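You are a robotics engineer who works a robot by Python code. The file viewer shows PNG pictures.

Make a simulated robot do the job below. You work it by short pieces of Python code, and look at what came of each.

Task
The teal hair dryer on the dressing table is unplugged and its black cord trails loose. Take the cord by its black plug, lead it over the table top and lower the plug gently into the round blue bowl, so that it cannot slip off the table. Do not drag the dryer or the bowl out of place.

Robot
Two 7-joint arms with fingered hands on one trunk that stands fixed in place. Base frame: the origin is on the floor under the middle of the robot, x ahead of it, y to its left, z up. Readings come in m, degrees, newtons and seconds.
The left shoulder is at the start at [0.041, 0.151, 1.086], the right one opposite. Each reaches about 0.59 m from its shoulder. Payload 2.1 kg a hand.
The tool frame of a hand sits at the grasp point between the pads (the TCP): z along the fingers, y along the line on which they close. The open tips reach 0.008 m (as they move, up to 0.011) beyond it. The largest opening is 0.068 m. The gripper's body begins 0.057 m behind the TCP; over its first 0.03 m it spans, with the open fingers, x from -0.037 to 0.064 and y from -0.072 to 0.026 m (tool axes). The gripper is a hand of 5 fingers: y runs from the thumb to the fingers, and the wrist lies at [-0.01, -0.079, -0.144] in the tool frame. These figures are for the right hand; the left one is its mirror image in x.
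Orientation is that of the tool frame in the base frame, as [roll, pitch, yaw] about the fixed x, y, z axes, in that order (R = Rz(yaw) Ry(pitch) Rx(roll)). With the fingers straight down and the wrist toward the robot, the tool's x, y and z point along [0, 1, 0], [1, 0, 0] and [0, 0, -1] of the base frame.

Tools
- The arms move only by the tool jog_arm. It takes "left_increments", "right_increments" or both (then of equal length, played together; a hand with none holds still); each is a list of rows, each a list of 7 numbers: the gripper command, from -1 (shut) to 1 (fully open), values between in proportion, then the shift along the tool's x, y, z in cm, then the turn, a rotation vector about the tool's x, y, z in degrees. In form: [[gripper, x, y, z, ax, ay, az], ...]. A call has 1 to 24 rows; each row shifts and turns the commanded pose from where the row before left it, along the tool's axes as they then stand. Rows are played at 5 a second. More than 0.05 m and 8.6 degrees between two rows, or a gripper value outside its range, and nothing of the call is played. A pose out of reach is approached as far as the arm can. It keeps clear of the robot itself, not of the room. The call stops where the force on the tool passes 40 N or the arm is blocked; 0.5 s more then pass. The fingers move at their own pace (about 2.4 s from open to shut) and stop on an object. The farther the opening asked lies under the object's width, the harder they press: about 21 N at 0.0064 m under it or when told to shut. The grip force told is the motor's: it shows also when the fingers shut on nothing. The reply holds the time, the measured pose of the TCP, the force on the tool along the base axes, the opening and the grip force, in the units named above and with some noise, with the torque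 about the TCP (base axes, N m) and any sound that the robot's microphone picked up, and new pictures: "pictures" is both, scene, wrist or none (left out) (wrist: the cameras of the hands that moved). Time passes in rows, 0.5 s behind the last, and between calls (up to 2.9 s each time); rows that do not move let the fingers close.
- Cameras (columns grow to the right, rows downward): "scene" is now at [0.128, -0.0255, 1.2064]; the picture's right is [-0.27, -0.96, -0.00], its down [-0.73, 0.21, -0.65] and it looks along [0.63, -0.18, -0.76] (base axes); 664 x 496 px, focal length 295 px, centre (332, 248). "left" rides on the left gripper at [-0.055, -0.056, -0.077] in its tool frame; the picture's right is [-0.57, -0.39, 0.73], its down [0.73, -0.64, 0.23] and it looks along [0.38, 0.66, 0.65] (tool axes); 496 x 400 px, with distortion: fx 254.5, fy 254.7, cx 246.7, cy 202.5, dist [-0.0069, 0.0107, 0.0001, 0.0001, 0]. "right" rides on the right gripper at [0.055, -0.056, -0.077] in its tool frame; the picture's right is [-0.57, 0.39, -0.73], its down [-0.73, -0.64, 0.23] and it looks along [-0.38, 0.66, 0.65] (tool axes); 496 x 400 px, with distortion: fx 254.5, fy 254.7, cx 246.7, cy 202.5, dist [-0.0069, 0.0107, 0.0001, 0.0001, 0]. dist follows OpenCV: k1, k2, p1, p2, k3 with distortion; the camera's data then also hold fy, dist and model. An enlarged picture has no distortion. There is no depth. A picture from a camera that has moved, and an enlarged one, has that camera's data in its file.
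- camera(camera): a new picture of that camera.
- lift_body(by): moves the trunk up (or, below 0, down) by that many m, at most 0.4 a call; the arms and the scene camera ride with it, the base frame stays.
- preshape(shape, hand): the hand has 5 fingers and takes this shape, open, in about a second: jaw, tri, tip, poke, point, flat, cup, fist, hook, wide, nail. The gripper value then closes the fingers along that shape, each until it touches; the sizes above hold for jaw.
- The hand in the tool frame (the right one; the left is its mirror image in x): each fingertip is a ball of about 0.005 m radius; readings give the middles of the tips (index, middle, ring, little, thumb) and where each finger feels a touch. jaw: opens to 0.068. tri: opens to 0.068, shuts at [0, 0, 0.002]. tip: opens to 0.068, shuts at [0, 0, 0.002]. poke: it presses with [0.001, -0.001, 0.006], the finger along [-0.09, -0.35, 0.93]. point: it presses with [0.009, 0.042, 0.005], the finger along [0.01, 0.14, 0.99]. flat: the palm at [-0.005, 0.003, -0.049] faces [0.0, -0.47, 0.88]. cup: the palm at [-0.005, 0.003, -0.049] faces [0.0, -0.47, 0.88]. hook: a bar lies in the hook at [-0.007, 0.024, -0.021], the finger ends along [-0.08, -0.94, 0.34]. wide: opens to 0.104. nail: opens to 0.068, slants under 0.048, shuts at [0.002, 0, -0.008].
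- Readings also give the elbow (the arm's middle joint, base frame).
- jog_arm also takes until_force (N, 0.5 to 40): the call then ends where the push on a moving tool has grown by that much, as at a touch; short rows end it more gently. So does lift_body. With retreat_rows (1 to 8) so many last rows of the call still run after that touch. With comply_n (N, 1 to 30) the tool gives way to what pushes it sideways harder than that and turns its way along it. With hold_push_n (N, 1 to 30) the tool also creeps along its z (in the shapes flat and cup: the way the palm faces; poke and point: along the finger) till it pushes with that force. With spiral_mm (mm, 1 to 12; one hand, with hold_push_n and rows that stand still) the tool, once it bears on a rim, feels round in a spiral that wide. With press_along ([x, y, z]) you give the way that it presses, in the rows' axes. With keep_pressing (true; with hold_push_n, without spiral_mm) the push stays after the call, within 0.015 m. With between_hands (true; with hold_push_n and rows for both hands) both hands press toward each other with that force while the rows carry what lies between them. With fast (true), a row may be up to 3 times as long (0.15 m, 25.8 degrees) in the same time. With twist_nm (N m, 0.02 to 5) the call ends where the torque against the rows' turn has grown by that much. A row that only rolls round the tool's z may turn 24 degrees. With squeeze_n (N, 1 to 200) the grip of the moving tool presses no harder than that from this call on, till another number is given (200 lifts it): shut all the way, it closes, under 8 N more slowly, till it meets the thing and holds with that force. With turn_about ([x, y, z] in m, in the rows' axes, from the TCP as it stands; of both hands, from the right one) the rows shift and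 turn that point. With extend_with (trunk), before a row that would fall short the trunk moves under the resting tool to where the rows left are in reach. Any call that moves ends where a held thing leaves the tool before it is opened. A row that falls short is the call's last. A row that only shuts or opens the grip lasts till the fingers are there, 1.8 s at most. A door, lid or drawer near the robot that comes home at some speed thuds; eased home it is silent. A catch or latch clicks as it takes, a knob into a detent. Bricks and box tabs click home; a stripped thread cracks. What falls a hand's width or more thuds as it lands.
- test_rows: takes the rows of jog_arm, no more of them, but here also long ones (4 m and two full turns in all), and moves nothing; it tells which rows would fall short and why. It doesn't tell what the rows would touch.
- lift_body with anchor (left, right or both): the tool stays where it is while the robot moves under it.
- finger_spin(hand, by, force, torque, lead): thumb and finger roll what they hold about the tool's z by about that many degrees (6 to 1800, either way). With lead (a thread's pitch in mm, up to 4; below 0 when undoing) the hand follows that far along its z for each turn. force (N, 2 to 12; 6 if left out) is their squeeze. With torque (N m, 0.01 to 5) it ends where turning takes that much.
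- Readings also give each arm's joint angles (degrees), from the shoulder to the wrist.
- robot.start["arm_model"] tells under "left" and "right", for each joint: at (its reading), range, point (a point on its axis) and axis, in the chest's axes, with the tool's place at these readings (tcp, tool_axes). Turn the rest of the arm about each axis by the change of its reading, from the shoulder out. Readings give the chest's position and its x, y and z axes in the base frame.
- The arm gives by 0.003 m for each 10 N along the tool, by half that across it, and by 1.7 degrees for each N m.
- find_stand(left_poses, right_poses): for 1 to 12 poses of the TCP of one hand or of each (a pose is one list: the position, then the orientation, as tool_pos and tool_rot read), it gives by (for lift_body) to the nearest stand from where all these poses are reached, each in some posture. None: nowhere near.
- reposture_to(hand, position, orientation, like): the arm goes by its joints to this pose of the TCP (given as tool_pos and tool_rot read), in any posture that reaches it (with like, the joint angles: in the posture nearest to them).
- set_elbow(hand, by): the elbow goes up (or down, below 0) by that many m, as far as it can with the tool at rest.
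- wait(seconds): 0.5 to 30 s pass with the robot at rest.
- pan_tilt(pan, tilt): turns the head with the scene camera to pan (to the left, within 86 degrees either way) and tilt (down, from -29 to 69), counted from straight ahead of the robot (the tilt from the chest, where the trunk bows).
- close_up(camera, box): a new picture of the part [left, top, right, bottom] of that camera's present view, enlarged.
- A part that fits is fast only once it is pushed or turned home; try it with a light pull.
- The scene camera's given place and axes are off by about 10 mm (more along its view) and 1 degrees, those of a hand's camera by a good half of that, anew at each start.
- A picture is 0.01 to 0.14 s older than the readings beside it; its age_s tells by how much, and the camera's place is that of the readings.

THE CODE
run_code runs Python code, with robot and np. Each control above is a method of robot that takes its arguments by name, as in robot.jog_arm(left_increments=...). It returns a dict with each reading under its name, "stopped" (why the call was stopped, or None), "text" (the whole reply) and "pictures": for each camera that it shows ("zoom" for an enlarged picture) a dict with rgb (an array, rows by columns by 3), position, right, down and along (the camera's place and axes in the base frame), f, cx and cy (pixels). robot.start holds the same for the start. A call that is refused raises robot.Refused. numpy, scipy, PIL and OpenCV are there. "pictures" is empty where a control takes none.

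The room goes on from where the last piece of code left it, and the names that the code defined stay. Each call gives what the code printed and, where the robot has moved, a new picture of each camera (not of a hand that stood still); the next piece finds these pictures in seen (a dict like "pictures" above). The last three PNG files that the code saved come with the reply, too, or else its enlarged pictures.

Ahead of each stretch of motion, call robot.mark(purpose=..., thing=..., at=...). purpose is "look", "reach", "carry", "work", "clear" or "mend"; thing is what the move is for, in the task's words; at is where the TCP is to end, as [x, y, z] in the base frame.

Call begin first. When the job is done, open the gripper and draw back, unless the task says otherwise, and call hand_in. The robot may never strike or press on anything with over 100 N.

Request:
begin()

```text
The code runs in /workdir/runs/start0.
time_s: 0.0
left_tool_pos: [0.3524, 0.0593, 1.119]
left_tool_rot: [179.9, -0.1, 90.0]
left_contact_force: [0.3, -0.5, 0.1]
left_torque: [0.01, 0.0, 0.01]
left_gripper_width: 0.0675
left_gripper_force: 0.1
left_shape: jaw
left_fingertips: [[-0.0038, 0.0382, 0.0025], [0.007, 0.0387, 0.0025], [0.0181, 0.0394, 0.0005], [0.0278, 0.0369, -0.0122], [0.0002, -0.0386, 0.0008]]
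left_joint angles: [106.9, 26.4, -55.6, 103.9, 71.0, -115.6, 66.0]
left_elbow: [0.2381, 0.2273, 1.1402]
right_tool_pos: [0.2937, -0.2958, 1.1321]
right_tool_rot: [-179.9, 0.0, 90.0]
right_contact_force: [-0.8, 0.0, 0.3]
right_torque: [-0.02, 0.03, 0.01]
right_gripper_width: 0.0679
right_gripper_force: 0.1
right_shape: jaw
right_fingertips: [[0.0035, 0.0377, 0.002], [-0.0083, 0.0397, 0.0035], [-0.0181, 0.0391, 0.0001], [-0.0284, 0.0374, -0.0124], [0.0009, -0.0392, 0.0014]]
right_joint angles: [19.2, 108.6, 23.2, 104.7, 106.2, -84.6, 21.3]
right_elbow: [0.0447, -0.3544, 1.1663]
trunk travel left (down, up): [-0.326, 0.577]
chest position: [0.0261, -0.0015, 1.0878]
chest axes: [[0.9952, -0.0001, -0.0981], [0.0002, 1.0, 0.0013], [0.0981, -0.0013, 0.9952]]
head pan, tilt: [-15.8, 49.2]
at 0 s; pictures: scene, right, left
```

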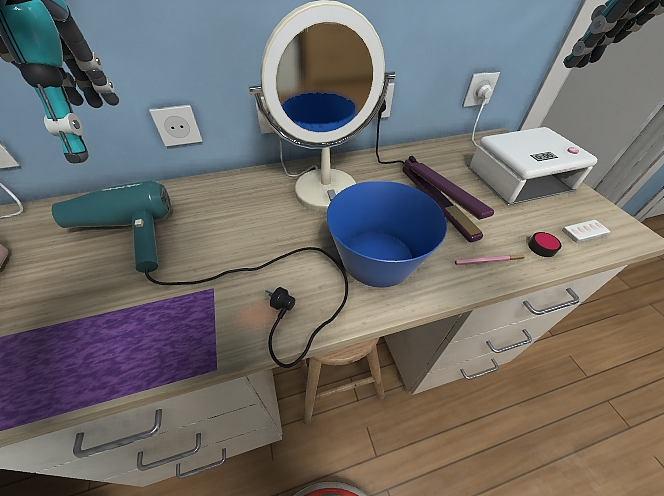

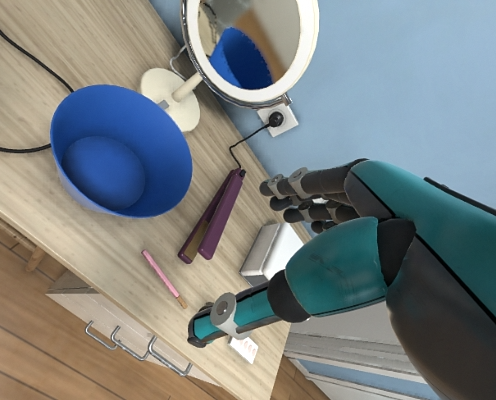

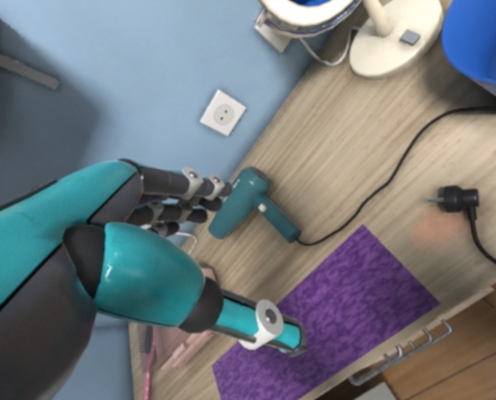

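```python
import numpy as np, json
from PIL import Image
st=robot.start
print(st.keys())
for k,p in st['pictures'].items():
    print(k,{a:b for a,b in p.items() if a!='rgb'})
print(st['arm_model'])
P0=st['pictures']
z1=robot.close_up(camera='scene',box=[235,240,375,380])
z2=robot.close_up(camera='left',box=[396,150,496,250])
z3=robot.close_up(camera='scene',box=[250,270,315,325])
for z in (z1,z2,z3):
    print({a:b for a,b in z['pictures']['zoom'].items() if a!='rgb'},z['pictures']['zoom']['rgb'].shape)
```

```text
dict_keys(['stopped', 'text', 'time_s', 'left_tool_pos', 'left_tool_rot', 'left_contact_force', 'left_torque', 'left_gripper_width', 'left_gripper_force', 'left_shape', 'left_fingertips', 'left_joint angles', 'left_elbow', 'right_tool_pos', 'right_tool_rot', 'right_contact_force', 'right_torque', 'right_gripper_width', 'right_gripper_force', 'right_shape', 'right_fingertips', 'right_joint angles', 'right_elbow', 'trunk travel left (down, up)', 'chest position', 'chest axes', 'head pan, tilt', 'pictures', 'arm_model'])
scene {'position': array([ 0.128 , -0.0255,  1.2064]), 'right': array([-2.718e-01, -9.623e-01, -3.000e-04]), 'down': array([-0.7309,  0.2066, -0.6505]), 'along': array([ 0.6261, -0.1766, -0.7595]), 'f': 295.0, 'cx': 332.0, 'cy': 248.0, 'age_s': 0.041}
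right {'position': array([ 0.2358, -0.2412,  1.2083]), 'right': array([ 0.3861, -0.567 ,  0.7277]), 'down': array([-0.6401, -0.7327, -0.2313]), 'along': array([ 0.6643, -0.3765, -0.6458]), 'f': 254.5, 'cx': 246.7, 'cy': 202.5, 'fy': 254.7, 'dist': array([-0.0069,  0.0107,  0.0001,  0.0001,  0.    ]), 'model': 'radial', 'age_s': 0.045}
left {'position': array([0.2978, 0.0014, 1.1952]), 'right': array([-0.3885, -0.5654, -0.7276]), 'down': array([-0.6404,  0.7335, -0.228 ]), 'along': array([ 0.6625,  0.3774, -0.647 ]), 'f': 254.5, 'cx': 246.7, 'cy': 202.5, 'fy': 254.7, 'dist': array([-0.0069,  0.0107,  0.0001,  0.0001,  0.    ]), 'model': 'radial', 'age_s': 0.021}
{'left': {'at': [106.88, 26.43, -55.63, 103.86, 71.01, -115.61, 66.03], 'range': [[-66.0, 170.0], [-23.0, 147.0], [-147.0, 147.0], [2.0, 144.0], [-164.0, 164.0], [-115.0, 115.0], [-172.0, 172.0]], 'point': [[0.0159, 0.0931, -0.0002], [0.0159, 0.1523, -0.0002], [0.072, 0.1815, 0.017], [0.2076, 0.2308, 0.0736], [0.2281, 0.1842, 0.1206], [0.2247, 0.0713, 0.1983], [0.262, 0.0713, 0.1579]], 'axis': [[-0.0001, -1.0, 0.0013], [-0.294, 0.0013, 0.9558], [-0.8559, -0.4454, -0.2627], [0.4828, -0.5066, -0.7143], [0.0253, 0.8234, -0.5669], [-0.6706, -0.4066, -0.6205], [-0.6795, 0.001, 0.7336]], 'slides': [False, False, False, False, False, False, False], 'tcp': [0.318, 0.0612, 0.0632], 'tool_axes': [[0.0004, 1.0, -0.001], [0.9949, -0.0003, 0.1012], [0.1012, -0.0011, -0.9949]]}, 'right': {'at': [19.22, 108.61, 23.22, 104.71, 106.18, -84.57, 21.34], 'range': [[-66.0, 170.0], [-23.0, 147.0], [-147.0, 147.0], [2.0, 144.0], [-164.0, 164.0], [-115.0, 115.0], [-172.0, 172.0]], 'point': [[0.0159, -0.0902, 0.0001], [0.0159, -0.1494, 0.0002], [0.0089, -0.2115, 0.02], [0.0115, -0.3531, 0.0828], [0.0617, -0.3521, 0.1306], [0.1639, -0.3023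, 0.2073], [0.2012, -0.3024, 0.167]], 'axis': [[-0.0001, -1.0, 0.0013], [-0.943, -0.0003, -0.3327], [-0.1063, -0.9473, 0.3022], [-0.6616, 0.2943, 0.6897], [0.745, 0.363, 0.5597], [0.2666, -0.9311, 0.249], [0.6793, -0.0017, -0.7339]], 'slides': [False, False, False, False, False, False, False], 'tcp': [0.2572, -0.2927, 0.0722], 'tool_axes': [[0.0004, 1.0, -0.0019], [0.9949, -0.0002, 0.1009], [0.1009, -0.0019, -0.9949]]}}
{'position': array([ 0.128 , -0.0255,  1.2064]), 'right': array([-2.718e-01, -9.623e-01, -3.000e-04]), 'down': array([-0.7309,  0.2066, -0.6505]), 'along': array([ 0.6261, -0.1766, -0.7595]), 'f': 1045.2, 'cx': 427.7, 'cy': 28.3, 'age_s': 0.041} (496, 664, 3)
{'position': array([0.2978, 0.0014, 1.1952]), 'right': array([-0.3885, -0.5654, -0.7276]), 'down': array([-0.6404,  0.7335, -0.228 ]), 'along': array([ 0.6625,  0.3774, -0.647 ]), 'f': 1003.7, 'cx': -513.2, 'cy': 206.9, 'age_s': 0.021} (394, 496, 3)
{'position': array([ 0.128 , -0.0255,  1.2064]), 'right': array([-2.718e-01, -9.623e-01, -3.000e-04]), 'down': array([-0.7309,  0.2066, -0.6505]), 'along': array([ 0.6261, -0.1766, -0.7595]), 'f': 2660.4, 'cx': 778.4, 'cy': -198.4, 'age_s': 0.041} (496, 664, 3)
at 0 s; pictures: 002_zoom.png, 003_zoom.png, 004_zoom.png
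```

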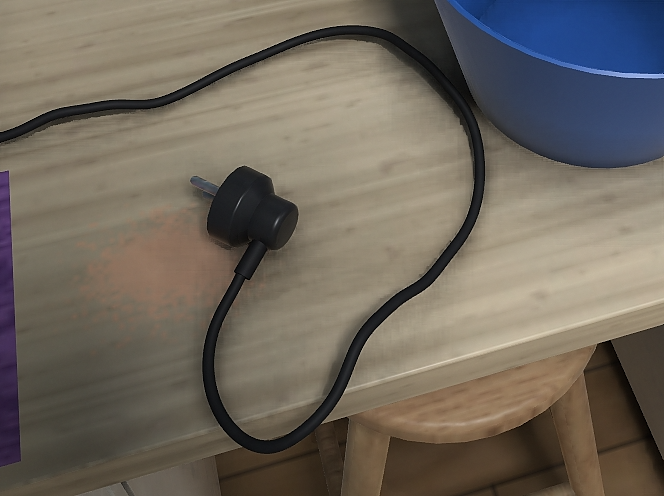

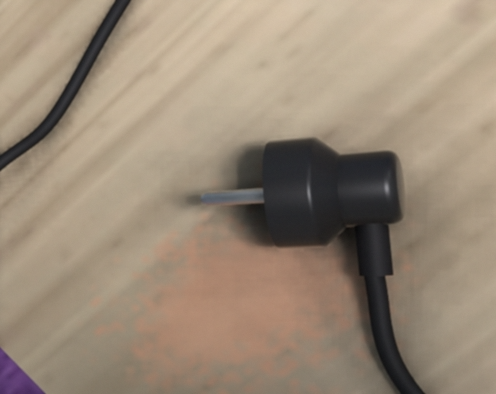

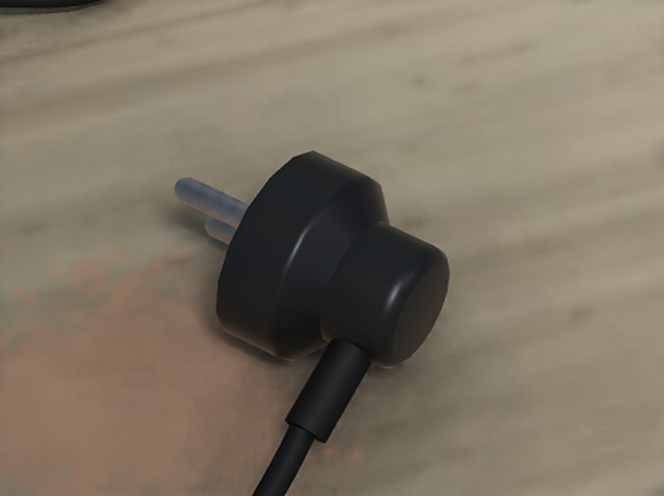

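```python
import cv2
def ray(p,u,v):
    if 'dist' in p:
        K=np.array([[p['f'],0,p['cx']],[0,p.get('fy',p['f']),p['cy']],[0,0,1]])
        x,y=cv2.undistortPoints(np.array([[[u,v]]],float),K,np.array(p['dist'],float))[0,0]
    else:
        x,y=(u-p['cx'])/p['f'],(v-p['cy'])/p['f']
    d=np.array(p['along'])+x*np.array(p['right'])+y*np.array(p['down'])
    return np.array(p['position']),d/np.linalg.norm(d)
def tri(*rs):
    A=np.zeros((3,3));b=np.zeros(3)
    for o,d in rs:
        M=np.eye(3)-np.outer(d,d);A+=M;b+=M@o
    X=np.linalg.solve(A,b)
    return X,[round(float(np.linalg.norm(np.cross(X-o,d))),4) for o,d in rs]
def onz(p,u,v,z):
    o,d=ray(p,u,v);return o+d*(z-o[2])/d[2]
def proj(p,X):
    v=np.array(X)-p['position'];z=v@p['along']
    return np.array([p['cx']+p['f']*(v@p['right'])/z,p['cy']+p['f']*(v@p['down'])/z])
np.set_printoptions(precision=4,suppress=True)
Z1,Z2,Z3=[z['pictures']['zoom'] for z in (z1,z2,z3)]
S,L,R=P0['scene'],P0['left'],P0['right']
print('pin tip',tri(ray(Z3,178,185),ray(Z2,200,198)))
print('sleeve end',tri(ray(Z3,305,432),ray(Z2,376,275)))
print('back centre',tri(ray(Z3,422,315),ray(Z2,402,186)))
print('mat corner',tri(ray(S,214,288),ray(L,363,224)))
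print('mat corner2',tri(ray(S,217,370),ray(L,440,303)))
print('dryer cord exit',tri(ray(S,146,272),ray(L,297,240)))
print('mirror button',tri(ray(S,331,193),ray(L,410,37),ray(R,164,104)))
z4=robot.close_up(camera='scene',box=[300,160,470,300])
z5=robot.close_up(camera='right',box=[30,60,220,230])
z6=robot.close_up(camera='scene',box=[30,160,250,330])
Z4,Z5,Z6=[z['pictures']['zoom'] for z in (z4,z5,z6)]
```

```text
pin tip (array([0.4439, 0.0009, 0.7501]), [0.012, 0.012])
sleeve end (array([ 0.3911, -0.0137,  0.7342]), [0.0114, 0.0114])
back centre (array([ 0.4048, -0.0405,  0.7445]), [0.0116, 0.0116])
mat corner (array([0.5038, 0.1011, 0.7096]), [0.0123, 0.0123])
mat corner2 (array([0.3388, 0.1017, 0.7073]), [0.0107, 0.0107])
dryer cord exit (array([0.5952, 0.2428, 0.6931]), [0.0133, 0.0133])
mirror button (array([ 0.6614, -0.1878,  0.7705]), [0.0171, 0.0125, 0.0069])
at 0 s; pictures: 005_zoom.png, 006_zoom.png, 007_zoom.png
```

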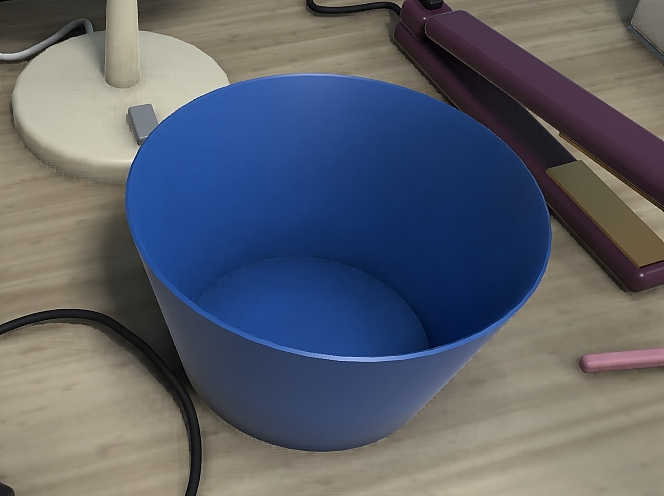

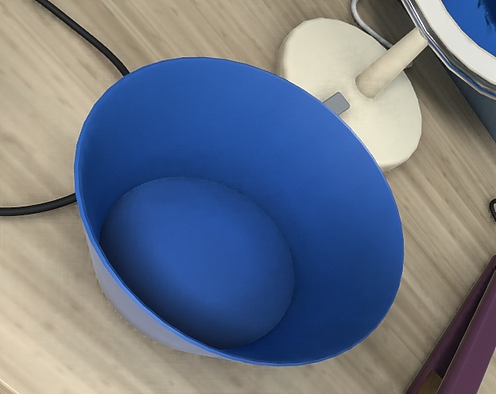

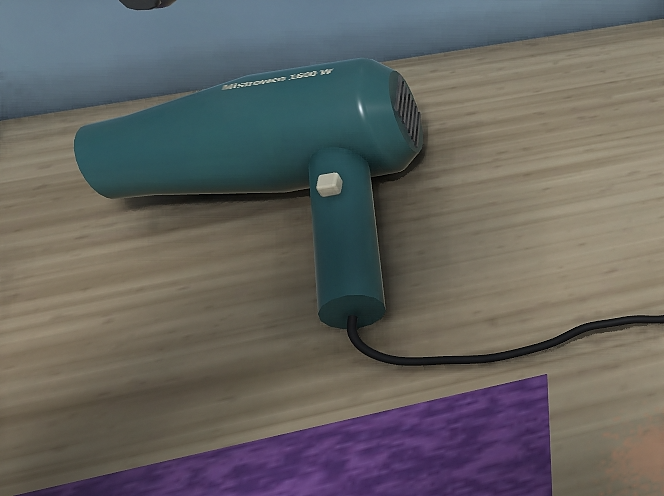

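```python
def cu(c,b):
    return robot.close_up(camera=c,box=b)['pictures']['zoom']
A1=cu('left',[240,0,496,200])
A2=cu('left',[180,150,400,330])
A3=cu('left',[300,220,496,400])
```

```text
at 0 s; pictures: 008_zoom.png, 009_zoom.png, 010_zoom.png
```

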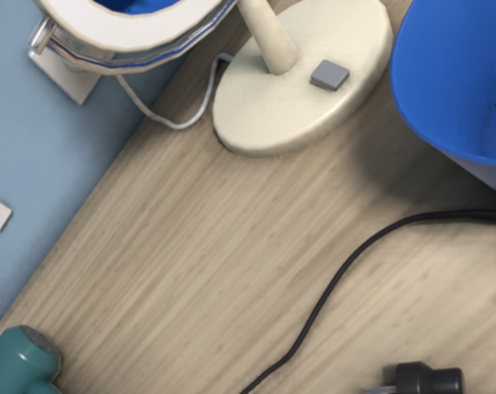

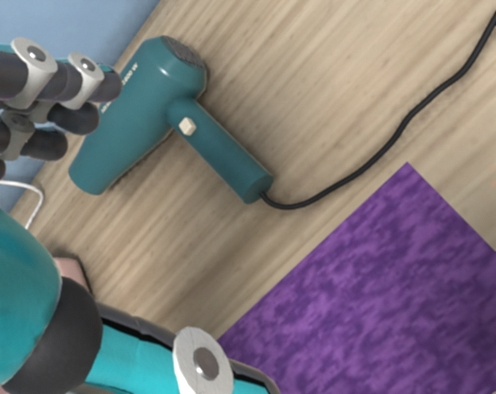

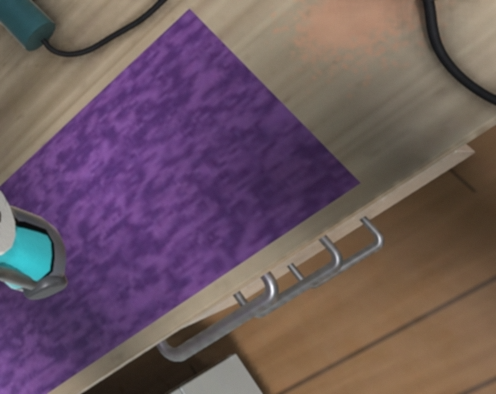

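```python
B1=cu('scene',[0,40,220,205])
B2=cu('scene',[240,70,420,215])
B3=cu('scene',[420,150,640,315])
```

```text
at 0 s; pictures: 011_zoom.png, 012_zoom.png, 013_zoom.png
```

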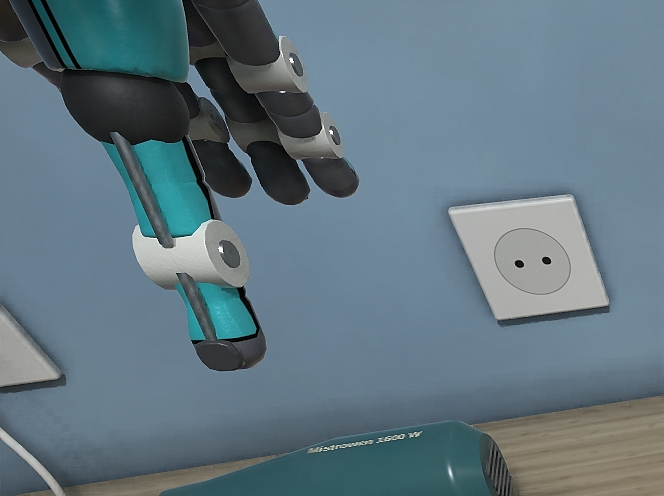

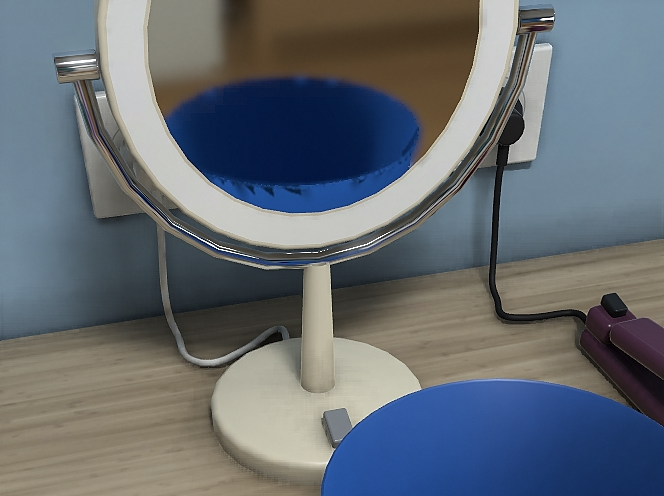

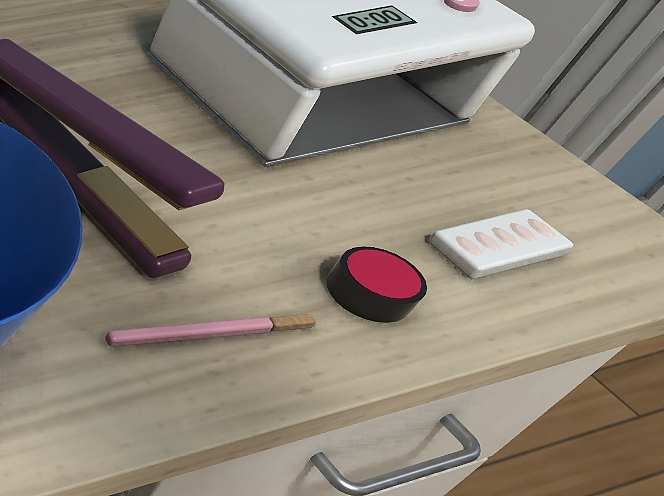

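```python
C1=cu('right',[130,60,330,220])
C2=cu('right',[110,215,310,375])
C3=cu('scene',[504,0,664,120])
```

```text
at 0 s; pictures: 014_zoom.png, 015_zoom.png, 016_zoom.png
```

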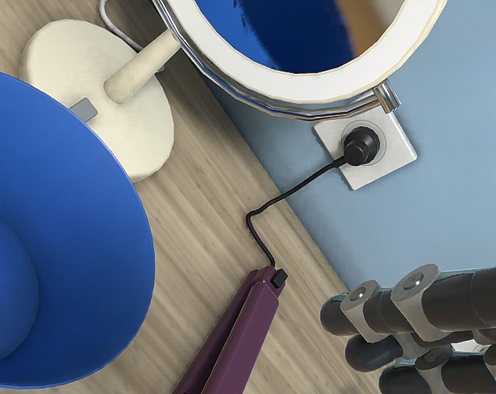

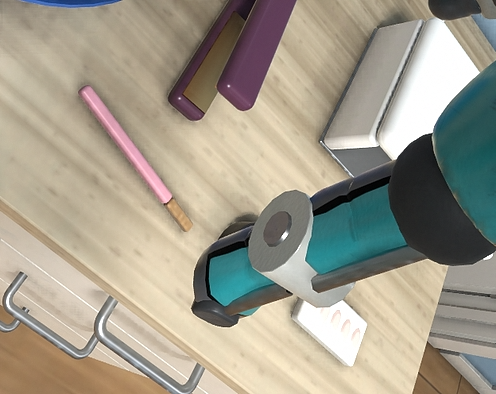

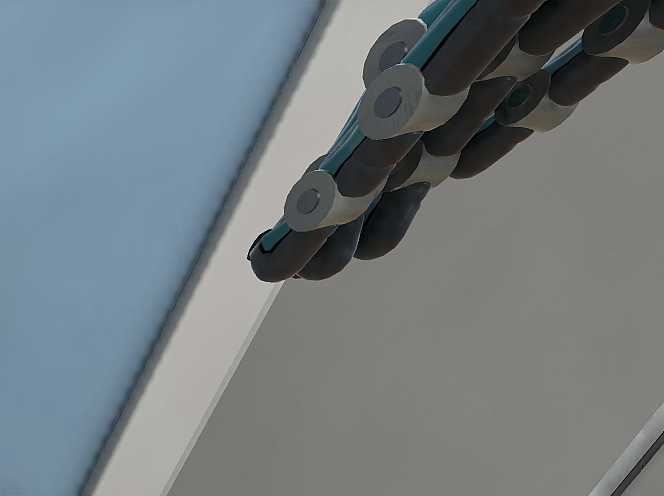

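```python
from scipy.optimize import least_squares
from scipy.spatial.transform import Rotation as Ro
def Rm(rpy): return Ro.from_euler('xyz',rpy,degrees=True).as_matrix()
def tipw(r,h,i): return np.array(r[h+'_tool_pos'])+Rm(r[h+'_tool_rot'])@np.array(r[h+'_fingertips'][i])
obs={
'pin':[('s',Z3,178,185),('l',Z2,200,198)],
'sleeve':[('s',Z3,305,432),('l',Z2,376,275)],
'mat1':[('s',Z6,547,374),('l',A2,408,162)],
'mat2':[('s',Z1,21,462),('l',A3,360,182)],
'exit':[('s',Z6,352,319),('l',A2,263,196)],
'sw':[('s',Z6,328,181),('l',A2,186,125)],
'b1':[('s',B2,324,411),('l',A1,311,77),('r',C1,86,97)],
'b2':[('s',B2,345,408),('l',A1,323,60),('r',C1,97,114)],
'br1':[('s',B3,108,338),('r',C2,83,89)],
'br2':[('s',B3,315,320),('r',C2,188,228)],
'br3':[('s',B3,272,324),('r',C2,168,199)],
'lamp':[('s',B3,267,165),('r',C2,321,141)],
'ssw':[('s',B2,613,301),('r',C1,281,277)],
'so1':[('s',B2,536,159),('r',C1,353,189)],
'so2':[('s',B2,552,45),('r',C1,416,157)],
'so3':[('s',B2,96,218),('l',A1,81,104)],
'lj0':[('s',B1,228,253),('l',A2,205,362)],
'lj1':[('s',B1,297,64),('l',A2,35,54)],
'lj2':[('s',B1,334,135),('l',A2,88,65)],
'rj1':[('s',C3,388,102),('r',C1,413,281)],
'rj2':[('s',C3,308,201),('r',C1,358,296)],
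'li':[('s',B1,340,179),('l',A2,106,85)],
'lm':[('s',B1,290,185),('l',A2,83,118)],
'ri':[('s',C3,272,260),('r',C1,339,315)],
'rm':[('s',C3,318,256),('r',C1,364,353)],
}
known={'li':tipw(st,'left',0),'lm':tipw(st,'left',1),'ri':tipw(st,'right',0),'rm':tipw(st,'right',1)}
def corr(p,c):
    # c: offsets in the camera's own axes
    B=np.array([p['right'],p['down'],p['along']]).T
    q=dict(p);q['position']=p['position']+B@c[:3]
    B2_=B@Ro.from_rotvec(c[3:]).as_matrix()
    q['right'],q['down'],q['along']=B2_.T
    return q
def solve(obs,known,plane=('mat1','mat2','lamp')):
    names=list(obs)
    X0=[tri(*[ray(p,u,v) for _,p,u,v in obs[n]])[0] for n in names]
    ci={'s':0,'l':1,'r':2}
    def res(x):
        C=x[:18].reshape(3,6);X=x[19:].reshape(-1,3);r=[]
        for k,(a,b) in enumerate([(0.008,1),(0.004,.5),(0.004,.5)]):
            r+=list(C[k,:3]/np.array([a,a,1.6*a]))+list(C[k,3:]/np.radians(b))
        for n,Xn in zip(names,X):
            for c,p,u,v in obs[n]:
                s=p['f']/280*(1.2 if n in known else 0.5)
                r+=list((proj(corr(p,C[ci[c]]),Xn)-[u,v])/s)
            if n in known: r+=list((Xn-known[n])/0.0015)
            if n in plane: r.append((Xn[2]-x[18])/0.0015)
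        return np.array(r)
    s=least_squares(res,np.r_[np.zeros(18),0.74,np.ravel(X0)],x_scale='jac')
    cov=np.linalg.inv(s.jac.T@s.jac);sd=np.sqrt(np.diag(cov))
    print('cost',s.cost,len(s.fun),len(s.x),'table',s.x[18],sd[18])
    C=s.x[:18].reshape(3,6);print(C[:,:3],np.degrees(C[:,3:]))
    X=dict(zip(names,s.x[19:].reshape(-1,3)))
    for i,n in enumerate(names):print(n,X[n],sd[19+3*i:22+3*i])
    return C,X,s.x[18]
C,X,zt=solve(obs,known)
```

```text
cost 10.538555071895457 137 94 table 0.7542248274877222 0.00747294207166509
[[ 0.0072 -0.0046  0.0027]
 [ 0.0016  0.0035 -0.0041]
 [-0.0021  0.0016 -0.0087]] [[ 0.8107  0.8237  0.4007]
 [-0.5837  0.0239 -0.0526]
 [-0.0931 -0.1116  0.0628]]
pin [ 0.4296 -0.0071  0.7812] [0.004  0.0018 0.0072]
sleeve [ 0.3802 -0.0207  0.7661] [0.0035 0.0017 0.0074]
mat1 [0.4791 0.0841 0.7546] [0.0048 0.003  0.0075]
mat2 [0.3279 0.0841 0.7538] [0.003  0.0028 0.0075]
exit [0.5372 0.1927 0.7788] [0.0064 0.0052 0.0084]
sw [0.6382 0.2049 0.8078] [0.0095 0.0062 0.0092]
b1 [ 0.6541 -0.1821  0.7892] [0.0074 0.0027 0.0071]
b2 [ 0.6568 -0.1975  0.7865] [0.0075 0.0028 0.0072]
br1 [ 0.4028 -0.3674  0.7621] [0.004  0.0042 0.0062]
br2 [ 0.3758 -0.5007  0.7674] [0.0042 0.0062 0.0066]
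br3 [ 0.3825 -0.4736  0.7653] [0.0041 0.0057 0.0065]
lamp [ 0.526  -0.5893  0.7543] [0.0069 0.0084 0.0076]
ssw [ 0.7161 -0.4257  0.7935] [0.0112 0.0067 0.0091]
so1 [ 0.8494 -0.4136  0.8439] [0.0155 0.0072 0.0094]
so2 [ 0.8531 -0.4144  0.9263] [0.015  0.0069 0.0074]
so3 [ 0.8486 -0.0674  0.8453] [0.018  0.0032 0.0108]
lj0 [0.3184 0.0532 1.1316] [0.0017 0.0014 0.0013]
lj1 [0.3829 0.049  1.1429] [0.0025 0.0015 0.0014]
lj2 [0.3881 0.0503 1.127 ] [0.0022 0.0014 0.0014]
rj1 [ 0.3213 -0.2848  1.157 ] [0.0015 0.0013 0.0011]
rj2 [ 0.3272 -0.2866  1.1408] [0.0015 0.0013 0.0011]
li [0.3912 0.0552 1.1167] [0.0013 0.0011 0.0011]
lm [0.3913 0.0663 1.1165] [0.0013 0.0012 0.0011]
ri [ 0.3321 -0.292   1.1297] [0.0012 0.0012 0.0011]
rm [ 0.333  -0.3042  1.1288] [0.0012 0.0012 0.0011]
at 0 s; pictures: none, as the robot has not moved
```

```python
cs=lambda p:corr(p,C[0]); cl=lambda p:corr(p,C[1]); cr=lambda p:corr(p,C[2])
zc=zt+0.0185
print('plug in left view')
for n,uv in dict(f_top=(265,143),f_bot=(270,244),s_top=(315,139),s_bot=(320,245),n_top=(340,155),n_bot=(342,226),b_top=(398,152),b_bot=(400,222)).items():
    print(n,onz(cl(Z2),*uv,zc))
print('back',tri(ray(cs(Z3),422,315),ray(cl(Z2),402,186)))
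print('pin2',onz(cs(Z3),208,225,zc-0.0095), 'pin1',onz(cs(Z3),178,185,zc+0.0095))
for n,uv in dict(a=(312,151),b=(380,182),c=(221,328),d=(285,360),e=(440,250),f=(390,366)).items():
    print(n,onz(cs(Z3),*uv,zc))
rimS=[(126,200),(140,150),(180,110),(230,85),(310,74),(400,86),(470,117),(525,165),(551,230),(535,285),(490,330),(430,353),(360,360),(280,349),(210,318),(150,262)]
rimR=[(75,170),(88,118),(130,74),(190,57),(260,68),(320,102),(375,160),(404,240),(395,300),(360,345),(290,366),(220,355),(150,315),(95,245)]
def f(x):
    return [np.linalg.norm(onz(p,u,v,x[2])[:2]-x[:2])-x[3] for p,pts in ((cs(Z4),rimS),(cr(Z5),rimR)) for u,v in pts]
s=least_squares(f,[.45,-.2,.85,.1]);bowl=s.x;print('bowl',bowl,np.abs(s.fun).max())
botS=[(200,298),(230,268),(290,255),(360,268),(410,305),(429,345)]
botR=[(102,235),(120,195),(170,177),(230,188),(280,230),(294,280),(275,325),(235,348)]
def f(x):
    return [np.linalg.norm(onz(p,u,v,x[2])[:2]-x[:2])-x[3] for p,pts in ((cs(Z4),botS),(cr(Z5),botR)) for u,v in pts]
s=least_squares(f,[.45,-.2,.76,.06]);print('bottom',s.x,np.abs(s.fun).max())
cord=[(146,272),(152,281),(165,284),(190,282),(212,278),(226,272),(255,269),(275,259),(300,249),(315,249),(332,258),(344,273),(346,295),(338,313),(318,329),(309,343),(302,358),(287,366),(275,360),(270,343),(273,328),(279,317)]
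cp=np.array([onz(cs(S),u,v,zt+.003) for u,v in cord]);print(cp,np.linalg.norm(np.diff(cp,axis=0),axis=1).sum())
print('edge',[onz(cs(S),u,v,zt) for u,v in [(0,436),(330,342),(600,263)]])
print('mirror',tri(ray(cs(B2),56,69),ray(cl(A1),36,50)),tri(ray(cs(B2),554,18),ray(cr(C1),392,108)))
```

```text
plug in left view
f_top [ 0.4319 -0.0341  0.7727]
f_bot [ 0.4058 -0.0089  0.7727]
s_top [ 0.4222 -0.0437  0.7727]
s_bot [ 0.3958 -0.0179  0.7727]
n_top [ 0.4132 -0.0438  0.7727]
n_bot [ 0.3961 -0.0264  0.7727]
b_top [ 0.4027 -0.0537  0.7727]
b_bot [ 0.3865 -0.037   0.7727]
back (array([ 0.3942, -0.0459,  0.7726]), [0.0001, 0.0001])
pin2 [ 0.4313 -0.0102  0.7632] pin1 [ 0.4288 -0.0071  0.7822]
a [ 0.436  -0.0326  0.7727]
b [ 0.4252 -0.044   0.7727]
c [ 0.4019 -0.0096  0.7727]
d [ 0.392  -0.0199  0.7727]
e [ 0.4069 -0.0519  0.7727]
f [ 0.3853 -0.0381  0.7727]
bowl [ 0.4617 -0.2304  0.8675  0.1003] 0.0014290043254365642
bottom [ 0.4605 -0.2293  0.7621  0.0672] 0.0013682500792306235
[[ 0.5513  0.2047  0.7572]
 [ 0.526   0.1918  0.7572]
 [ 0.5122  0.1684  0.7572]
 [ 0.504   0.1248  0.7572]
 [ 0.5019  0.0858  0.7572]
 [ 0.5088  0.06    0.7572]
 [ 0.5006  0.0066  0.7572]
 [ 0.5144 -0.034   0.7572]
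 [ 0.5261 -0.0868  0.7572]
 [ 0.5176 -0.116   0.7572]
 [ 0.4853 -0.1423  0.7572]
 [ 0.4437 -0.1536  0.7572]
 [ 0.3964 -0.1419  0.7572]
 [ 0.3662 -0.1175  0.7572]
 [ 0.3475 -0.0773  0.7572]
 [ 0.3286 -0.0576  0.7572]
 [ 0.3084 -0.0416  0.7572]
 [ 0.303  -0.0174  0.7572]
 [ 0.3171 -0.0016  0.7572]
 [ 0.346   0.0016  0.7572]
 [ 0.3701 -0.007   0.7572]
 [ 0.3871 -0.0199  0.7572]] 0.7387773470191226
edge [array([0.3215, 0.3582, 0.7542]), array([ 0.322 , -0.0903,  0.7542]), array([ 0.3267, -0.6469,  0.7542])]
mirror (array([ 0.6795, -0.0523,  1.0082]), [0.0003, 0.0003]) (array([ 0.6876, -0.3258,  1.0048]), [0.0002, 0.0002])
at 0 s; pictures: none, as the robot has not moved
```

```python
def poses(y0,y1):
    return [[0.414,-0.026,0.87,180,0,y0],[0.414,-0.026,0.772,180,0,y0],[0.43,-0.08,0.92,180,0,y0],[0.47,-0.245,0.92,180,0,y1],[0.47,-0.245,0.78,180,0,y1]]
for h in ('right','left'):
    for y0,y1 in ((45,45),(45,90),(225,225)):
        try:
            r=robot.find_stand(**{h+'_poses':poses(y0,y1)});print(h,y0,y1,r['text'])
        except Exception as e: print(h,y0,y1,e)
def rows_from(p0,R0,path):
    rows=[];p=np.array(p0,float);Rr=R0
    for g,q,Rq in path:
        d=Rr.T@(np.array(q)-p)*100;w=Ro.from_matrix(Rr.T@Rq).as_rotvec(degrees=True)
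        rows.append([float(g),*map(float,d),*map(float,w)]);p=np.array(q,float);Rr=Rq
    return rows
for h in ('right','left'):
  for y1 in (45,80):
    rows=rows_from(st[h+'_tool_pos'],Rm(st[h+'_tool_rot']),[(1,p[:3],Rm(p[3:])) for p in poses(45,y1)])
    r=robot.test_rows(**{h+'_increments':rows});print(h,y1,r['text'])
```

```text
right 45 45 by: None
right 45 90 by: 0.0
right 225 225 by: None
left 45 45 by: None
left 45 90 by: None
left 225 225 by: None
right 45 right hand would fall short: row 1, 2, 3, 4, 5 (row 1: joint 1, 2 at its end (1 is at the shoulder); short by 0.115 m and 13.0 degrees; another posture of the arm reaches the last pose; with extend_with the robot looks for a place from which the rows are in reach)
right fingertips at the last pose, as now bent (base frame): [[0.498, -0.268, 0.779], [0.491, -0.277, 0.778], [0.483, -0.284, 0.781], [0.474, -0.29, 0.793], [0.44, -0.216, 0.78]]
right 80 right hand would fall short: row 1, 2, 3, 4, 5 (row 1: joint 1, 2 at its end (1 is at the shoulder); short by 0.115 m and 13.0 degrees; another posture of the arm reaches the last pose; with extend_with the robot looks for a place from which the rows are in reach)
right fingertips at the last pose, as now bent (base frame): [[0.506, -0.247, 0.779], [0.505, -0.258, 0.778], [0.503, -0.269, 0.781], [0.499, -0.278, 0.793], [0.43, -0.237, 0.78]]
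left 45 left hand would fall short: row 4, 5 (row 4: joint 2 at its end (1 is at the shoulder); short by 0.105 m and 0.0 degrees; no clear posture reaches the last pose from here; with extend_with the robot looks for a place from which the rows are in reach)
left fingertips at the last pose, as now bent (base frame): [[0.492, -0.275, 0.777], [0.5, -0.268, 0.776], [0.508, -0.26, 0.779], [0.514, -0.252, 0.791], [0.44, -0.218, 0.778]]
left 80 left hand would fall short: row 4, 5 (row 4: joint 2 at its end (1 is at the shoulder); short by 0.103 m and 21.0 degrees; no clear posture reaches the last pose from here; with extend_with the robot looks for a place from which the rows are in reach)
left fingertips at the last pose, as now bent (base frame): [[0.505, -0.256, 0.777], [0.507, -0.245, 0.776], [0.509, -0.234, 0.779], [0.509, -0.224, 0.791], [0.429, -0.238, 0.778]]
at 0 s; pictures: scene
```

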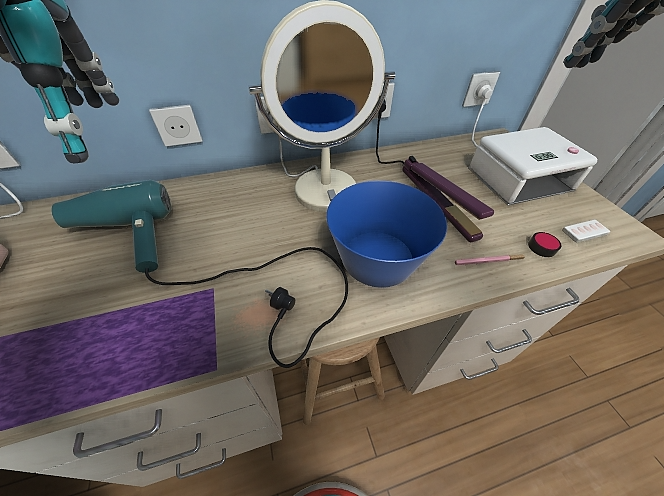

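```python
AM=st['arm_model']
chest_p=np.array(st['chest position']);chest_R=np.array(st['chest axes']).T
def fk(h,q,cp_=None,cR=None,full=False):
    cp_=chest_p if cp_ is None else cp_; cR=chest_R if cR is None else cR
    m=AM[h];Rr=np.eye(3);t=np.zeros(3);pts=[]
    for i in range(7):
        a=np.array(m['axis'][i]);a/=np.linalg.norm(a);p=np.array(m['point'][i])
        pts.append(cp_+cR@(Rr@p+t))
        Ri=cv2.Rodrigues(a*np.radians(q[i]-m['at'][i]))[0]
        t=t+Rr@(p-Ri@p);Rr=Rr@Ri
    P=cp_+cR@(Rr@np.array(m['tcp'])+t);T=cR@Rr@np.array(m['tool_axes']).T
    return (P,T,np.array(pts)) if full else (P,T)
print(fk('right',AM['right']['at'],full=True))
def ik(h,P,T,q0,w=1e-5,mar=0,**k):
    rg=np.array(AM[h]['range']);lo,hi=rg[:,0]+mar,rg[:,1]-mar
    def f(q):
        p,t=fk(h,q,**k);return np.r_[p-P,0.2*cv2.Rodrigues(t@T.T)[0].ravel(),w*(q-q0)]
    s=least_squares(f,np.clip(q0,lo+.01,hi-.01),bounds=(lo,hi),max_nfev=80)
    return s.x,np.linalg.norm(s.fun[:6])
rng=np.random.default_rng(0)
rg=np.array(AM['right']['range'])
for pose in [[0.414,-0.026,0.772,180,0,45],[0.414,-0.026,0.87,180,0,45],[0.47,-0.24,0.92,180,0,90],[0.47,-0.24,0.78,180,0,90],[0.47,-0.24,0.78,180,0,65]]:
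    print(pose)
    for i in range(10):
        q0=np.array(AM['right']['at']) if i==0 else rng.uniform(rg[:,0],rg[:,1])
        q,e=ik('right',np.array(pose[:3]),Rm(pose[3:]),q0)
        if e<0.003: print('  ',i,q.round(0),round(e,4),fk('right',q,full=True)[2][3])
```

```text
(array([ 0.2891, -0.2943,  1.134 ]), array([[ 0.0004,  1.    ,  0.0028],
       [ 1.    , -0.0004, -0.0006],
       [-0.0006,  0.0028, -1.    ]]), array([[ 0.0419, -0.0917,  1.0862],
       [ 0.0419, -0.1509,  1.0862],
       [ 0.0369, -0.213 ,  1.1066],
       [ 0.0456, -0.3547,  1.1686],
       [ 0.1002, -0.3538,  1.2113],
       [ 0.2095, -0.3041,  1.2776],
       [ 0.2427, -0.3041,  1.2339]]))
[0.414, -0.026, 0.772, 180, 0, 45]
   7 [  63.    1.  -82.   57. -157.   88.  -73.] 0.0 [ 0.2276 -0.1289  0.9706]
   8 [  74.    0. -105.   57. -137.   81.  -63.] 0.0 [ 0.2428 -0.1269  1.0003]
[0.414, -0.026, 0.87, 180, 0, 45]
   1 [  45.  -17.  -26.   76.  147.  105. -117.] 0.0 [ 0.1895 -0.0768  0.9412]
   9 [  42.  -23.  -18.   76.  -43. -101.   57.] 0.0 [ 0.1793 -0.0585  0.9417]
[0.47, -0.24, 0.92, 180, 0, 90]
   0 [-56. 142.  29.  75. 106. -25.  31.] 0.0 [ 0.2101 -0.2758  1.1531]
   2 [ 84. -20.  77.  75. 133.  74. 123.] 0.0 [ 0.2529 -0.1013  1.0494]
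   3 [  57.   33.  -20.   75. -144.   81. -172.] 0.0 [ 0.2032 -0.2624  0.9867]
   5 [ 54.  20.  -1.  75.  20. -88.  -4.] 0.0 [ 0.2122 -0.2265  0.9696]
   8 [122.  -4. 145.  75.  87.  33. 105.] 0.0 [ 0.247  -0.1483  1.1654]
   9 [-66. 133.  52.  75.  88. -37.  34.] 0.0 [ 0.2023 -0.2965  1.1238]
[0.47, -0.24, 0.78, 180, 0, 90]
   0 [ 48.  30. -32.  54.  39. -49.   6.] 0.0 [ 0.1902 -0.2484  0.9565]
   1 [  44.   14.    5.   54. -164.   58.  166.] 0.0 [ 0.1931 -0.2045  0.9359]
   3 [  44.   14.    5.   54. -164.   58.  166.] 0.0 [ 0.1931 -0.2045  0.9358]
   4 [ 57.  37. -58.  54.  52. -41.  17.] 0.0 [ 0.1959 -0.2658  0.9794]
   5 [ 91.  -2. 140.  54. -67. -30. -85.] 0.0 [ 0.2583 -0.1594  1.0486]
   6 [ 58.  38. -62.  54.  54. -40.  18.] 0.0 [ 0.1973 -0.2676  0.9835]
   8 [  78.   39. -108.   54.   74.  -25.   32.] 0.0 [ 0.2155 -0.2709  1.0246]
   9 [ 93.   1. 147.  54. 108.  27.  92.] 0.0 [ 0.2588 -0.1675  1.0546]
[0.47, -0.24, 0.78, 180, 0, 65]
   0 [ 48.  27. -34.  57.  17. -58.  43.] 0.0 [ 0.1937 -0.2358  0.9518]
   2 [  84.   34. -119.   57. -124.   37. -100.] 0.0 [ 0.2288 -0.2549  1.0355]
   3 [  44.    2.   17.   57.  164.   59. -169.] 0.0 [ 0.1972 -0.1654  0.9313]
   5 [ 94.  -6. 147.  57.  94.  10. 130.] 0.0001 [ 0.2599 -0.1436  1.0586]
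   6 [  92.   28. -141.   57. -114.   29.  -91.] 0.0 [ 0.2403 -0.2401  1.0545]
   7 [  91.   29. -139.   57.   64.  -30.   88.] 0.0 [ 0.239  -0.2423  1.0525]
   8 [ 74. -18.  97.  57. 120.  34. 149.] 0.0 [ 0.2413 -0.1081  1.004 ]
   9 [  87.   33. -126.   57.   59.  -35.   83.] 0.0 [ 0.2322 -0.2514  1.0414]
at 0 s; pictures: none, as the robot has not moved
```

```python
def Tg(yaw,b,a=0):
    # b: lean about the pinch line (fingers point toward tool +x); a: lean about tool x
    return Rm([180,0,yaw])@Ro.from_euler('x',a,degrees=True).as_matrix()@Ro.from_euler('y',b,degrees=True).as_matrix()
def rpy(T): return [float(v) for v in Ro.from_matrix(T).as_euler('xyz',degrees=True)]
qn=np.array([65,30,-60,70,25,-60,45.])
for yaw,b,a in [(45,0,0),(45,10,0),(45,20,0),(45,10,10),(45,15,8),(45,20,10),(50,15,8),(55,15,8),(45,30,0)]:
    T=Tg(yaw,b,a);print(yaw,b,a,'z',T[:,2])
    for P in ([0.414,-0.026,0.772],[0.414,-0.026,0.85]):
        q,e=ik('right',np.array(P),T,qn,w=3e-5)
        pts=fk('right',q,full=True)[2]
        print('   ',q.round(0),round(e,4),pts[3],pts[5],robot.find_stand(right_poses=[P+rpy(T)])['text'])
for yaw,b,a in [(45,0,0),(45,10,0),(45,15,8),(55,10,5),(60,0,0),(60,10,5)]:
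    T=Tg(yaw,b,a);print(yaw,b,a,'z',T[:,2])
    for P in ([0.47,-0.24,0.92],[0.47,-0.24,0.78]):
        q,e=ik('right',np.array(P),T,qn,w=3e-5)
        pts=fk('right',q,full=True)[2]
        print('   ',q.round(0),round(e,4),pts[3],pts[5],robot.find_stand(right_poses=[P+rpy(T)])['text'])
```

```text
45 0 0 z [ 0. -0. -1.]
    [ 54.  -2. -64.  57.   5. -90.  97.] 0.0 [ 0.2117 -0.1211  0.9498] [0.351  0.023  0.9158] by: -0.1
    [  60.    2.  -60.   74.    9. -107.   93.] 0.0 [ 0.2271 -0.1361  0.9687] [0.351  0.023  0.9938] by: -0.1
45 10 0 z [ 0.1228  0.1228 -0.9848]
    [ 48.   4. -61.  70.   0. -87. 102.] 0.0 [ 0.1985 -0.1452  0.932 ] [0.3335 0.0054 0.9119] by: -0.1
    [  54.    7.  -57.   85.    5. -103.   97.] 0.0 [ 0.2151 -0.1551  0.9509] [0.3335 0.0054 0.9899] by: -0.1
45 20 0 z [ 0.2418  0.2418 -0.9397]
    [ 41.   8. -57.  78.  -6. -80. 106.] 0.0 [ 0.1806 -0.1619  0.916 ] [ 0.3167 -0.0114  0.9038] by: -0.1
    [ 47.  10. -54.  93.   0. -97. 100.] 0.0 [ 0.1992 -0.1701  0.9338] [ 0.3167 -0.0114  0.9818] by: 0.0
45 10 10 z [ 0.0019  0.2437 -0.9698]
    [ 49.   6. -57.  68.  11. -85.  98.] 0.0 [ 0.2039 -0.1516  0.9376] [ 0.3515 -0.0126  0.9235] by: -0.1
    [  56.    8.  -54.   82.   16. -102.   96.] 0.0 [ 0.2204 -0.1618  0.9583] [ 0.3515 -0.0126  1.0015] by: -0.1
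45 15 8 z [ 0.088   0.2781 -0.9565]
    [ 46.   8. -56.  74.   6. -83. 101.] 0.0 [ 0.1941 -0.1594  0.9279] [ 0.3389 -0.0171  0.918 ] by: -0.1
    [ 52.  10. -53.  88.  12. -99.  98.] 0.0 [ 0.2119 -0.1683  0.9479] [ 0.3389 -0.017   0.996 ] by: 0.0
45 20 10 z [ 0.1265  0.3572 -0.9254]
    [ 43.  10. -53.  77.   6. -79. 102.] 0.0 [ 0.186  -0.1679  0.9211] [ 0.3337 -0.0284  0.9155] by: -0.1
    [ 49.  12. -50.  91.  12. -96. 100.] 0.0 [ 0.2047 -0.1763  0.9407] [ 0.3337 -0.0284  0.9935] by: 0.0
50 15 8 z [ 0.0634  0.2847 -0.9565]
    [ 45.   9. -56.  75.   8. -80.  97.] 0.0 [ 0.1935 -0.1658  0.9277] [ 0.3384 -0.0236  0.918 ] by: -0.1
    [ 52.  12. -53.  89.  14. -97.  94.] 0.0 [ 0.2118 -0.1754  0.9488] [ 0.3384 -0.0236  0.996 ] by: 0.0
55 15 8 z [ 0.0383  0.2891 -0.9565]
    [ 46.  11. -57.  76.  10. -77.  92.] 0.0 [ 0.1932 -0.172   0.9281] [ 0.3385 -0.0302  0.918 ] by: -0.1
    [ 53.  14. -54.  90.  17. -94.  91.] 0.0 [ 0.2118 -0.1824  0.9503] [ 0.3385 -0.0302  0.996 ] by: 0.0
45 30 0 z [ 0.3536  0.3536 -0.866 ]
    [ 34.  11. -53.  84. -12. -72. 110.] 0.0 [ 0.1601 -0.1729  0.9022] [ 0.3011 -0.0269  0.8916] by: -0.1
    [ 40.  13. -50. 100.  -5. -89. 104.] 0.0 [ 0.1795 -0.1812  0.9174] [ 0.3011 -0.0269  0.9696] by: 0.0
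45 0 0 z [ 0. -0. -1.]
    [ 71.  35. -51.  73.  28. -92.  67.] 0.0 [ 0.2209 -0.2608  1.0214] [ 0.407  -0.191   1.0638] by: -0.1
    [ 58.  26. -56.  51.  19. -65.  73.] 0.0 [ 0.2134 -0.2288  0.9729] [ 0.407  -0.191   0.9238] by: -0.2
45 10 0 z [ 0.1228  0.1228 -0.9848]
    [ 65.  40. -47.  81.  31. -86.  72.] 0.0 [ 0.2048 -0.2787  1.0122] [ 0.3895 -0.2086  1.0599] by: -0.1
    [ 52.  32. -51.  60.  20. -60.  77.] 0.0 [ 0.1951 -0.2494  0.9631] [ 0.3895 -0.2086  0.9199] by: -0.2
45 15 8 z [ 0.088   0.2781 -0.9565]
    [ 66.  41. -44.  76.  40. -84.  70.] 0.0 [ 0.2044 -0.2814  1.0162] [ 0.3949 -0.231   1.066 ] by: 0.0
    [ 53.  32. -48.  55.  32. -57.  70.] 0.0 [ 0.1972 -0.2523  0.9681] [ 0.3949 -0.231   0.926 ] by: -0.2
55 10 5 z [ 0.0293  0.1915 -0.9811]
    [ 68.  42. -47.  76.  41. -81.  59.] 0.0 [ 0.2047 -0.2831  1.0202] [ 0.3955 -0.2302  1.0663] by: 0.0
    [ 54.  33. -51.  55.  33. -55.  60.] 0.0 [ 0.1986 -0.2536  0.9711] [ 0.3954 -0.2302  0.9263] by: -0.2
60 0 0 z [ 0. -0. -1.]
    [ 70.  40. -52.  77.  35. -84.  55.] 0.0 [ 0.2098 -0.2776  1.0222] [ 0.3965 -0.209   1.0638] by: -0.1
    [ 56.  32. -56.  56.  25. -58.  59.] 0.0 [ 0.2028 -0.2476  0.9718] [ 0.3965 -0.209   0.9238] by: -0.2
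60 10 5 z [ 0.0125  0.1933 -0.9811]
    [ 68.  43. -47.  75.  44. -79.  54.] 0.0 [ 0.2029 -0.2859  1.0214] [ 0.3949 -0.2367  1.0663] by: 0.0
    [ 55.  34. -51.  54.  37. -52.  53.] 0.0 [ 0.1979 -0.256   0.9724] [ 0.3949 -0.2367  0.9263] by: -0.2
at 0 s; pictures: scene
```

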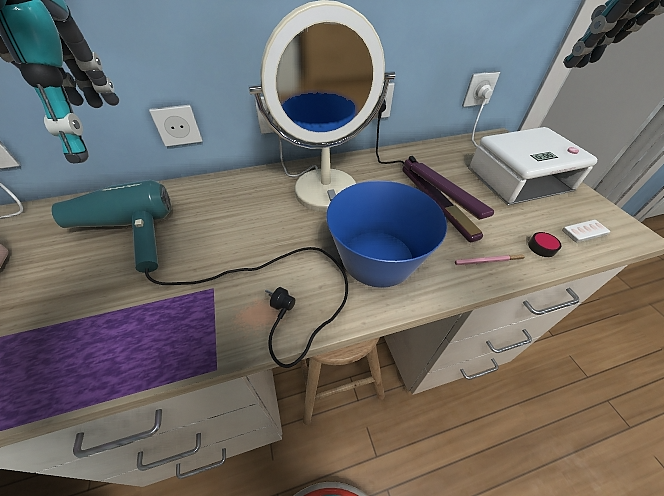

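```python
TG=Tg(45,12,4)
G=np.array([0.4134,-0.0268,0.772])
PRE=G+np.array([0,0,0.085])
qpre,e=ik('right',PRE,TG,np.array([60,15,-65,84,15,-98,98.]),w=3e-5);print(qpre,e,rpy(TG))
q0=np.array(st['right_joint angles'])
box=np.array([[x,y,z] for x in(-.037,.064) for y in (-.072,.026) for z in (-.057,-.087)]+[[0,.048,.007],[-.028,.048,0],[0,-.044,.007],[-.01,-.079,-.144]])
lb=box*[-1,1,1];lp=np.array(st['left_tool_pos'])+lb@Rm(st['left_tool_rot']).T
for s_ in np.linspace(0,1,11):
    P,T,pts=fk('right',q0+(qpre-q0)*s_,full=True)
    b=P+box@T.T
    allp=np.vstack([b,pts[3:]])
    print(round(s_,1),P,T[:,2],'minz',b[:,2].min().round(3),'wrist',pts[5],'dleft',np.linalg.norm(allp[:,None]-lp[None],axis=2).min().round(3))
path=[]
for s_ in np.linspace(0,1,13)[1:]:
    P,T=fk('right',q0+(qpre-q0)*s_);path.append((1,P,T))
path+=[(1,G,TG),(1,[0.43,-0.06,0.91],TG),(1,[0.47,-0.24,0.91],Tg(55,5,4)),(1,[0.47,-0.24,0.78],Tg(55,5,4))]
print(robot.test_rows(right_increments=rows_from(st['right_tool_pos'],Rm(st['right_tool_rot']),path))['text'])
```

```text
[  59.0933   11.4074  -62.0701   87.257    16.6469 -101.6701  103.1112] 2.2395350515363032e-06 [-175.91093745217006, -11.970335188368054, 44.15052648236466]
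0.0 [ 0.289  -0.2944  1.1338] [ 0.0016 -0.0006 -1.    ] minz 1.127 wrist [ 0.2096 -0.3042  1.2775] dleft 0.229
0.1 [ 0.2998 -0.324   1.091 ] [-0.0308  0.1404 -0.9896] minz 1.081 wrist [ 0.2248 -0.3376  1.2367] dleft 0.253
0.2 [ 0.3121 -0.3374  1.0413] [-0.0626  0.2623 -0.963 ] minz 1.027 wrist [ 0.2445 -0.3553  1.1901] dleft 0.27
0.3 [ 0.3263 -0.3339  0.9899] [-0.0962  0.3558 -0.9296] minz 0.97 wrist [ 0.2682 -0.3559  1.1422] dleft 0.282
0.4 [ 0.3417 -0.3148  0.9416] [-0.1311  0.4157 -0.9   ] minz 0.917 wrist [ 0.2941 -0.339   1.0971] dleft 0.287
0.5 [ 0.3575 -0.2825  0.9002] [-0.1631  0.44   -0.8831] minz 0.874 wrist [ 0.3195 -0.3057  1.0585] dleft 0.278
0.6 [ 0.3728 -0.2403  0.8684] [-0.1839  0.4295 -0.8842] minz 0.841 wrist [ 0.3412 -0.2586  1.0287] dleft 0.265
0.7 [ 0.3869 -0.1915  0.8477] [-0.181   0.3883 -0.9036] minz 0.822 wrist [ 0.3561 -0.2008  1.009 ] dleft 0.246
0.8 [ 0.3989 -0.1386  0.8389] [-0.14    0.3252 -0.9353] minz 0.816 wrist [ 0.3613 -0.1366  0.999 ] dleft 0.21
0.9 [ 0.4083 -0.0834  0.842 ] [-0.0484  0.2543 -0.9659] minz 0.825 wrist [ 0.3549 -0.0702  0.9971] dleft 0.177
1.0 [ 0.4134 -0.0268  0.857 ] [ 0.0988  0.1953 -0.9758] minz 0.847 wrist [ 0.3364 -0.0058  1.0008] dleft 0.132
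every row is in reach
right fingertips at the last pose, as now bent (base frame): [[0.501, -0.257, 0.777], [0.496, -0.267, 0.775], [0.49, -0.276, 0.777], [0.482, -0.284, 0.788], [0.436, -0.217, 0.782]]
at 0 s; pictures: scene
```

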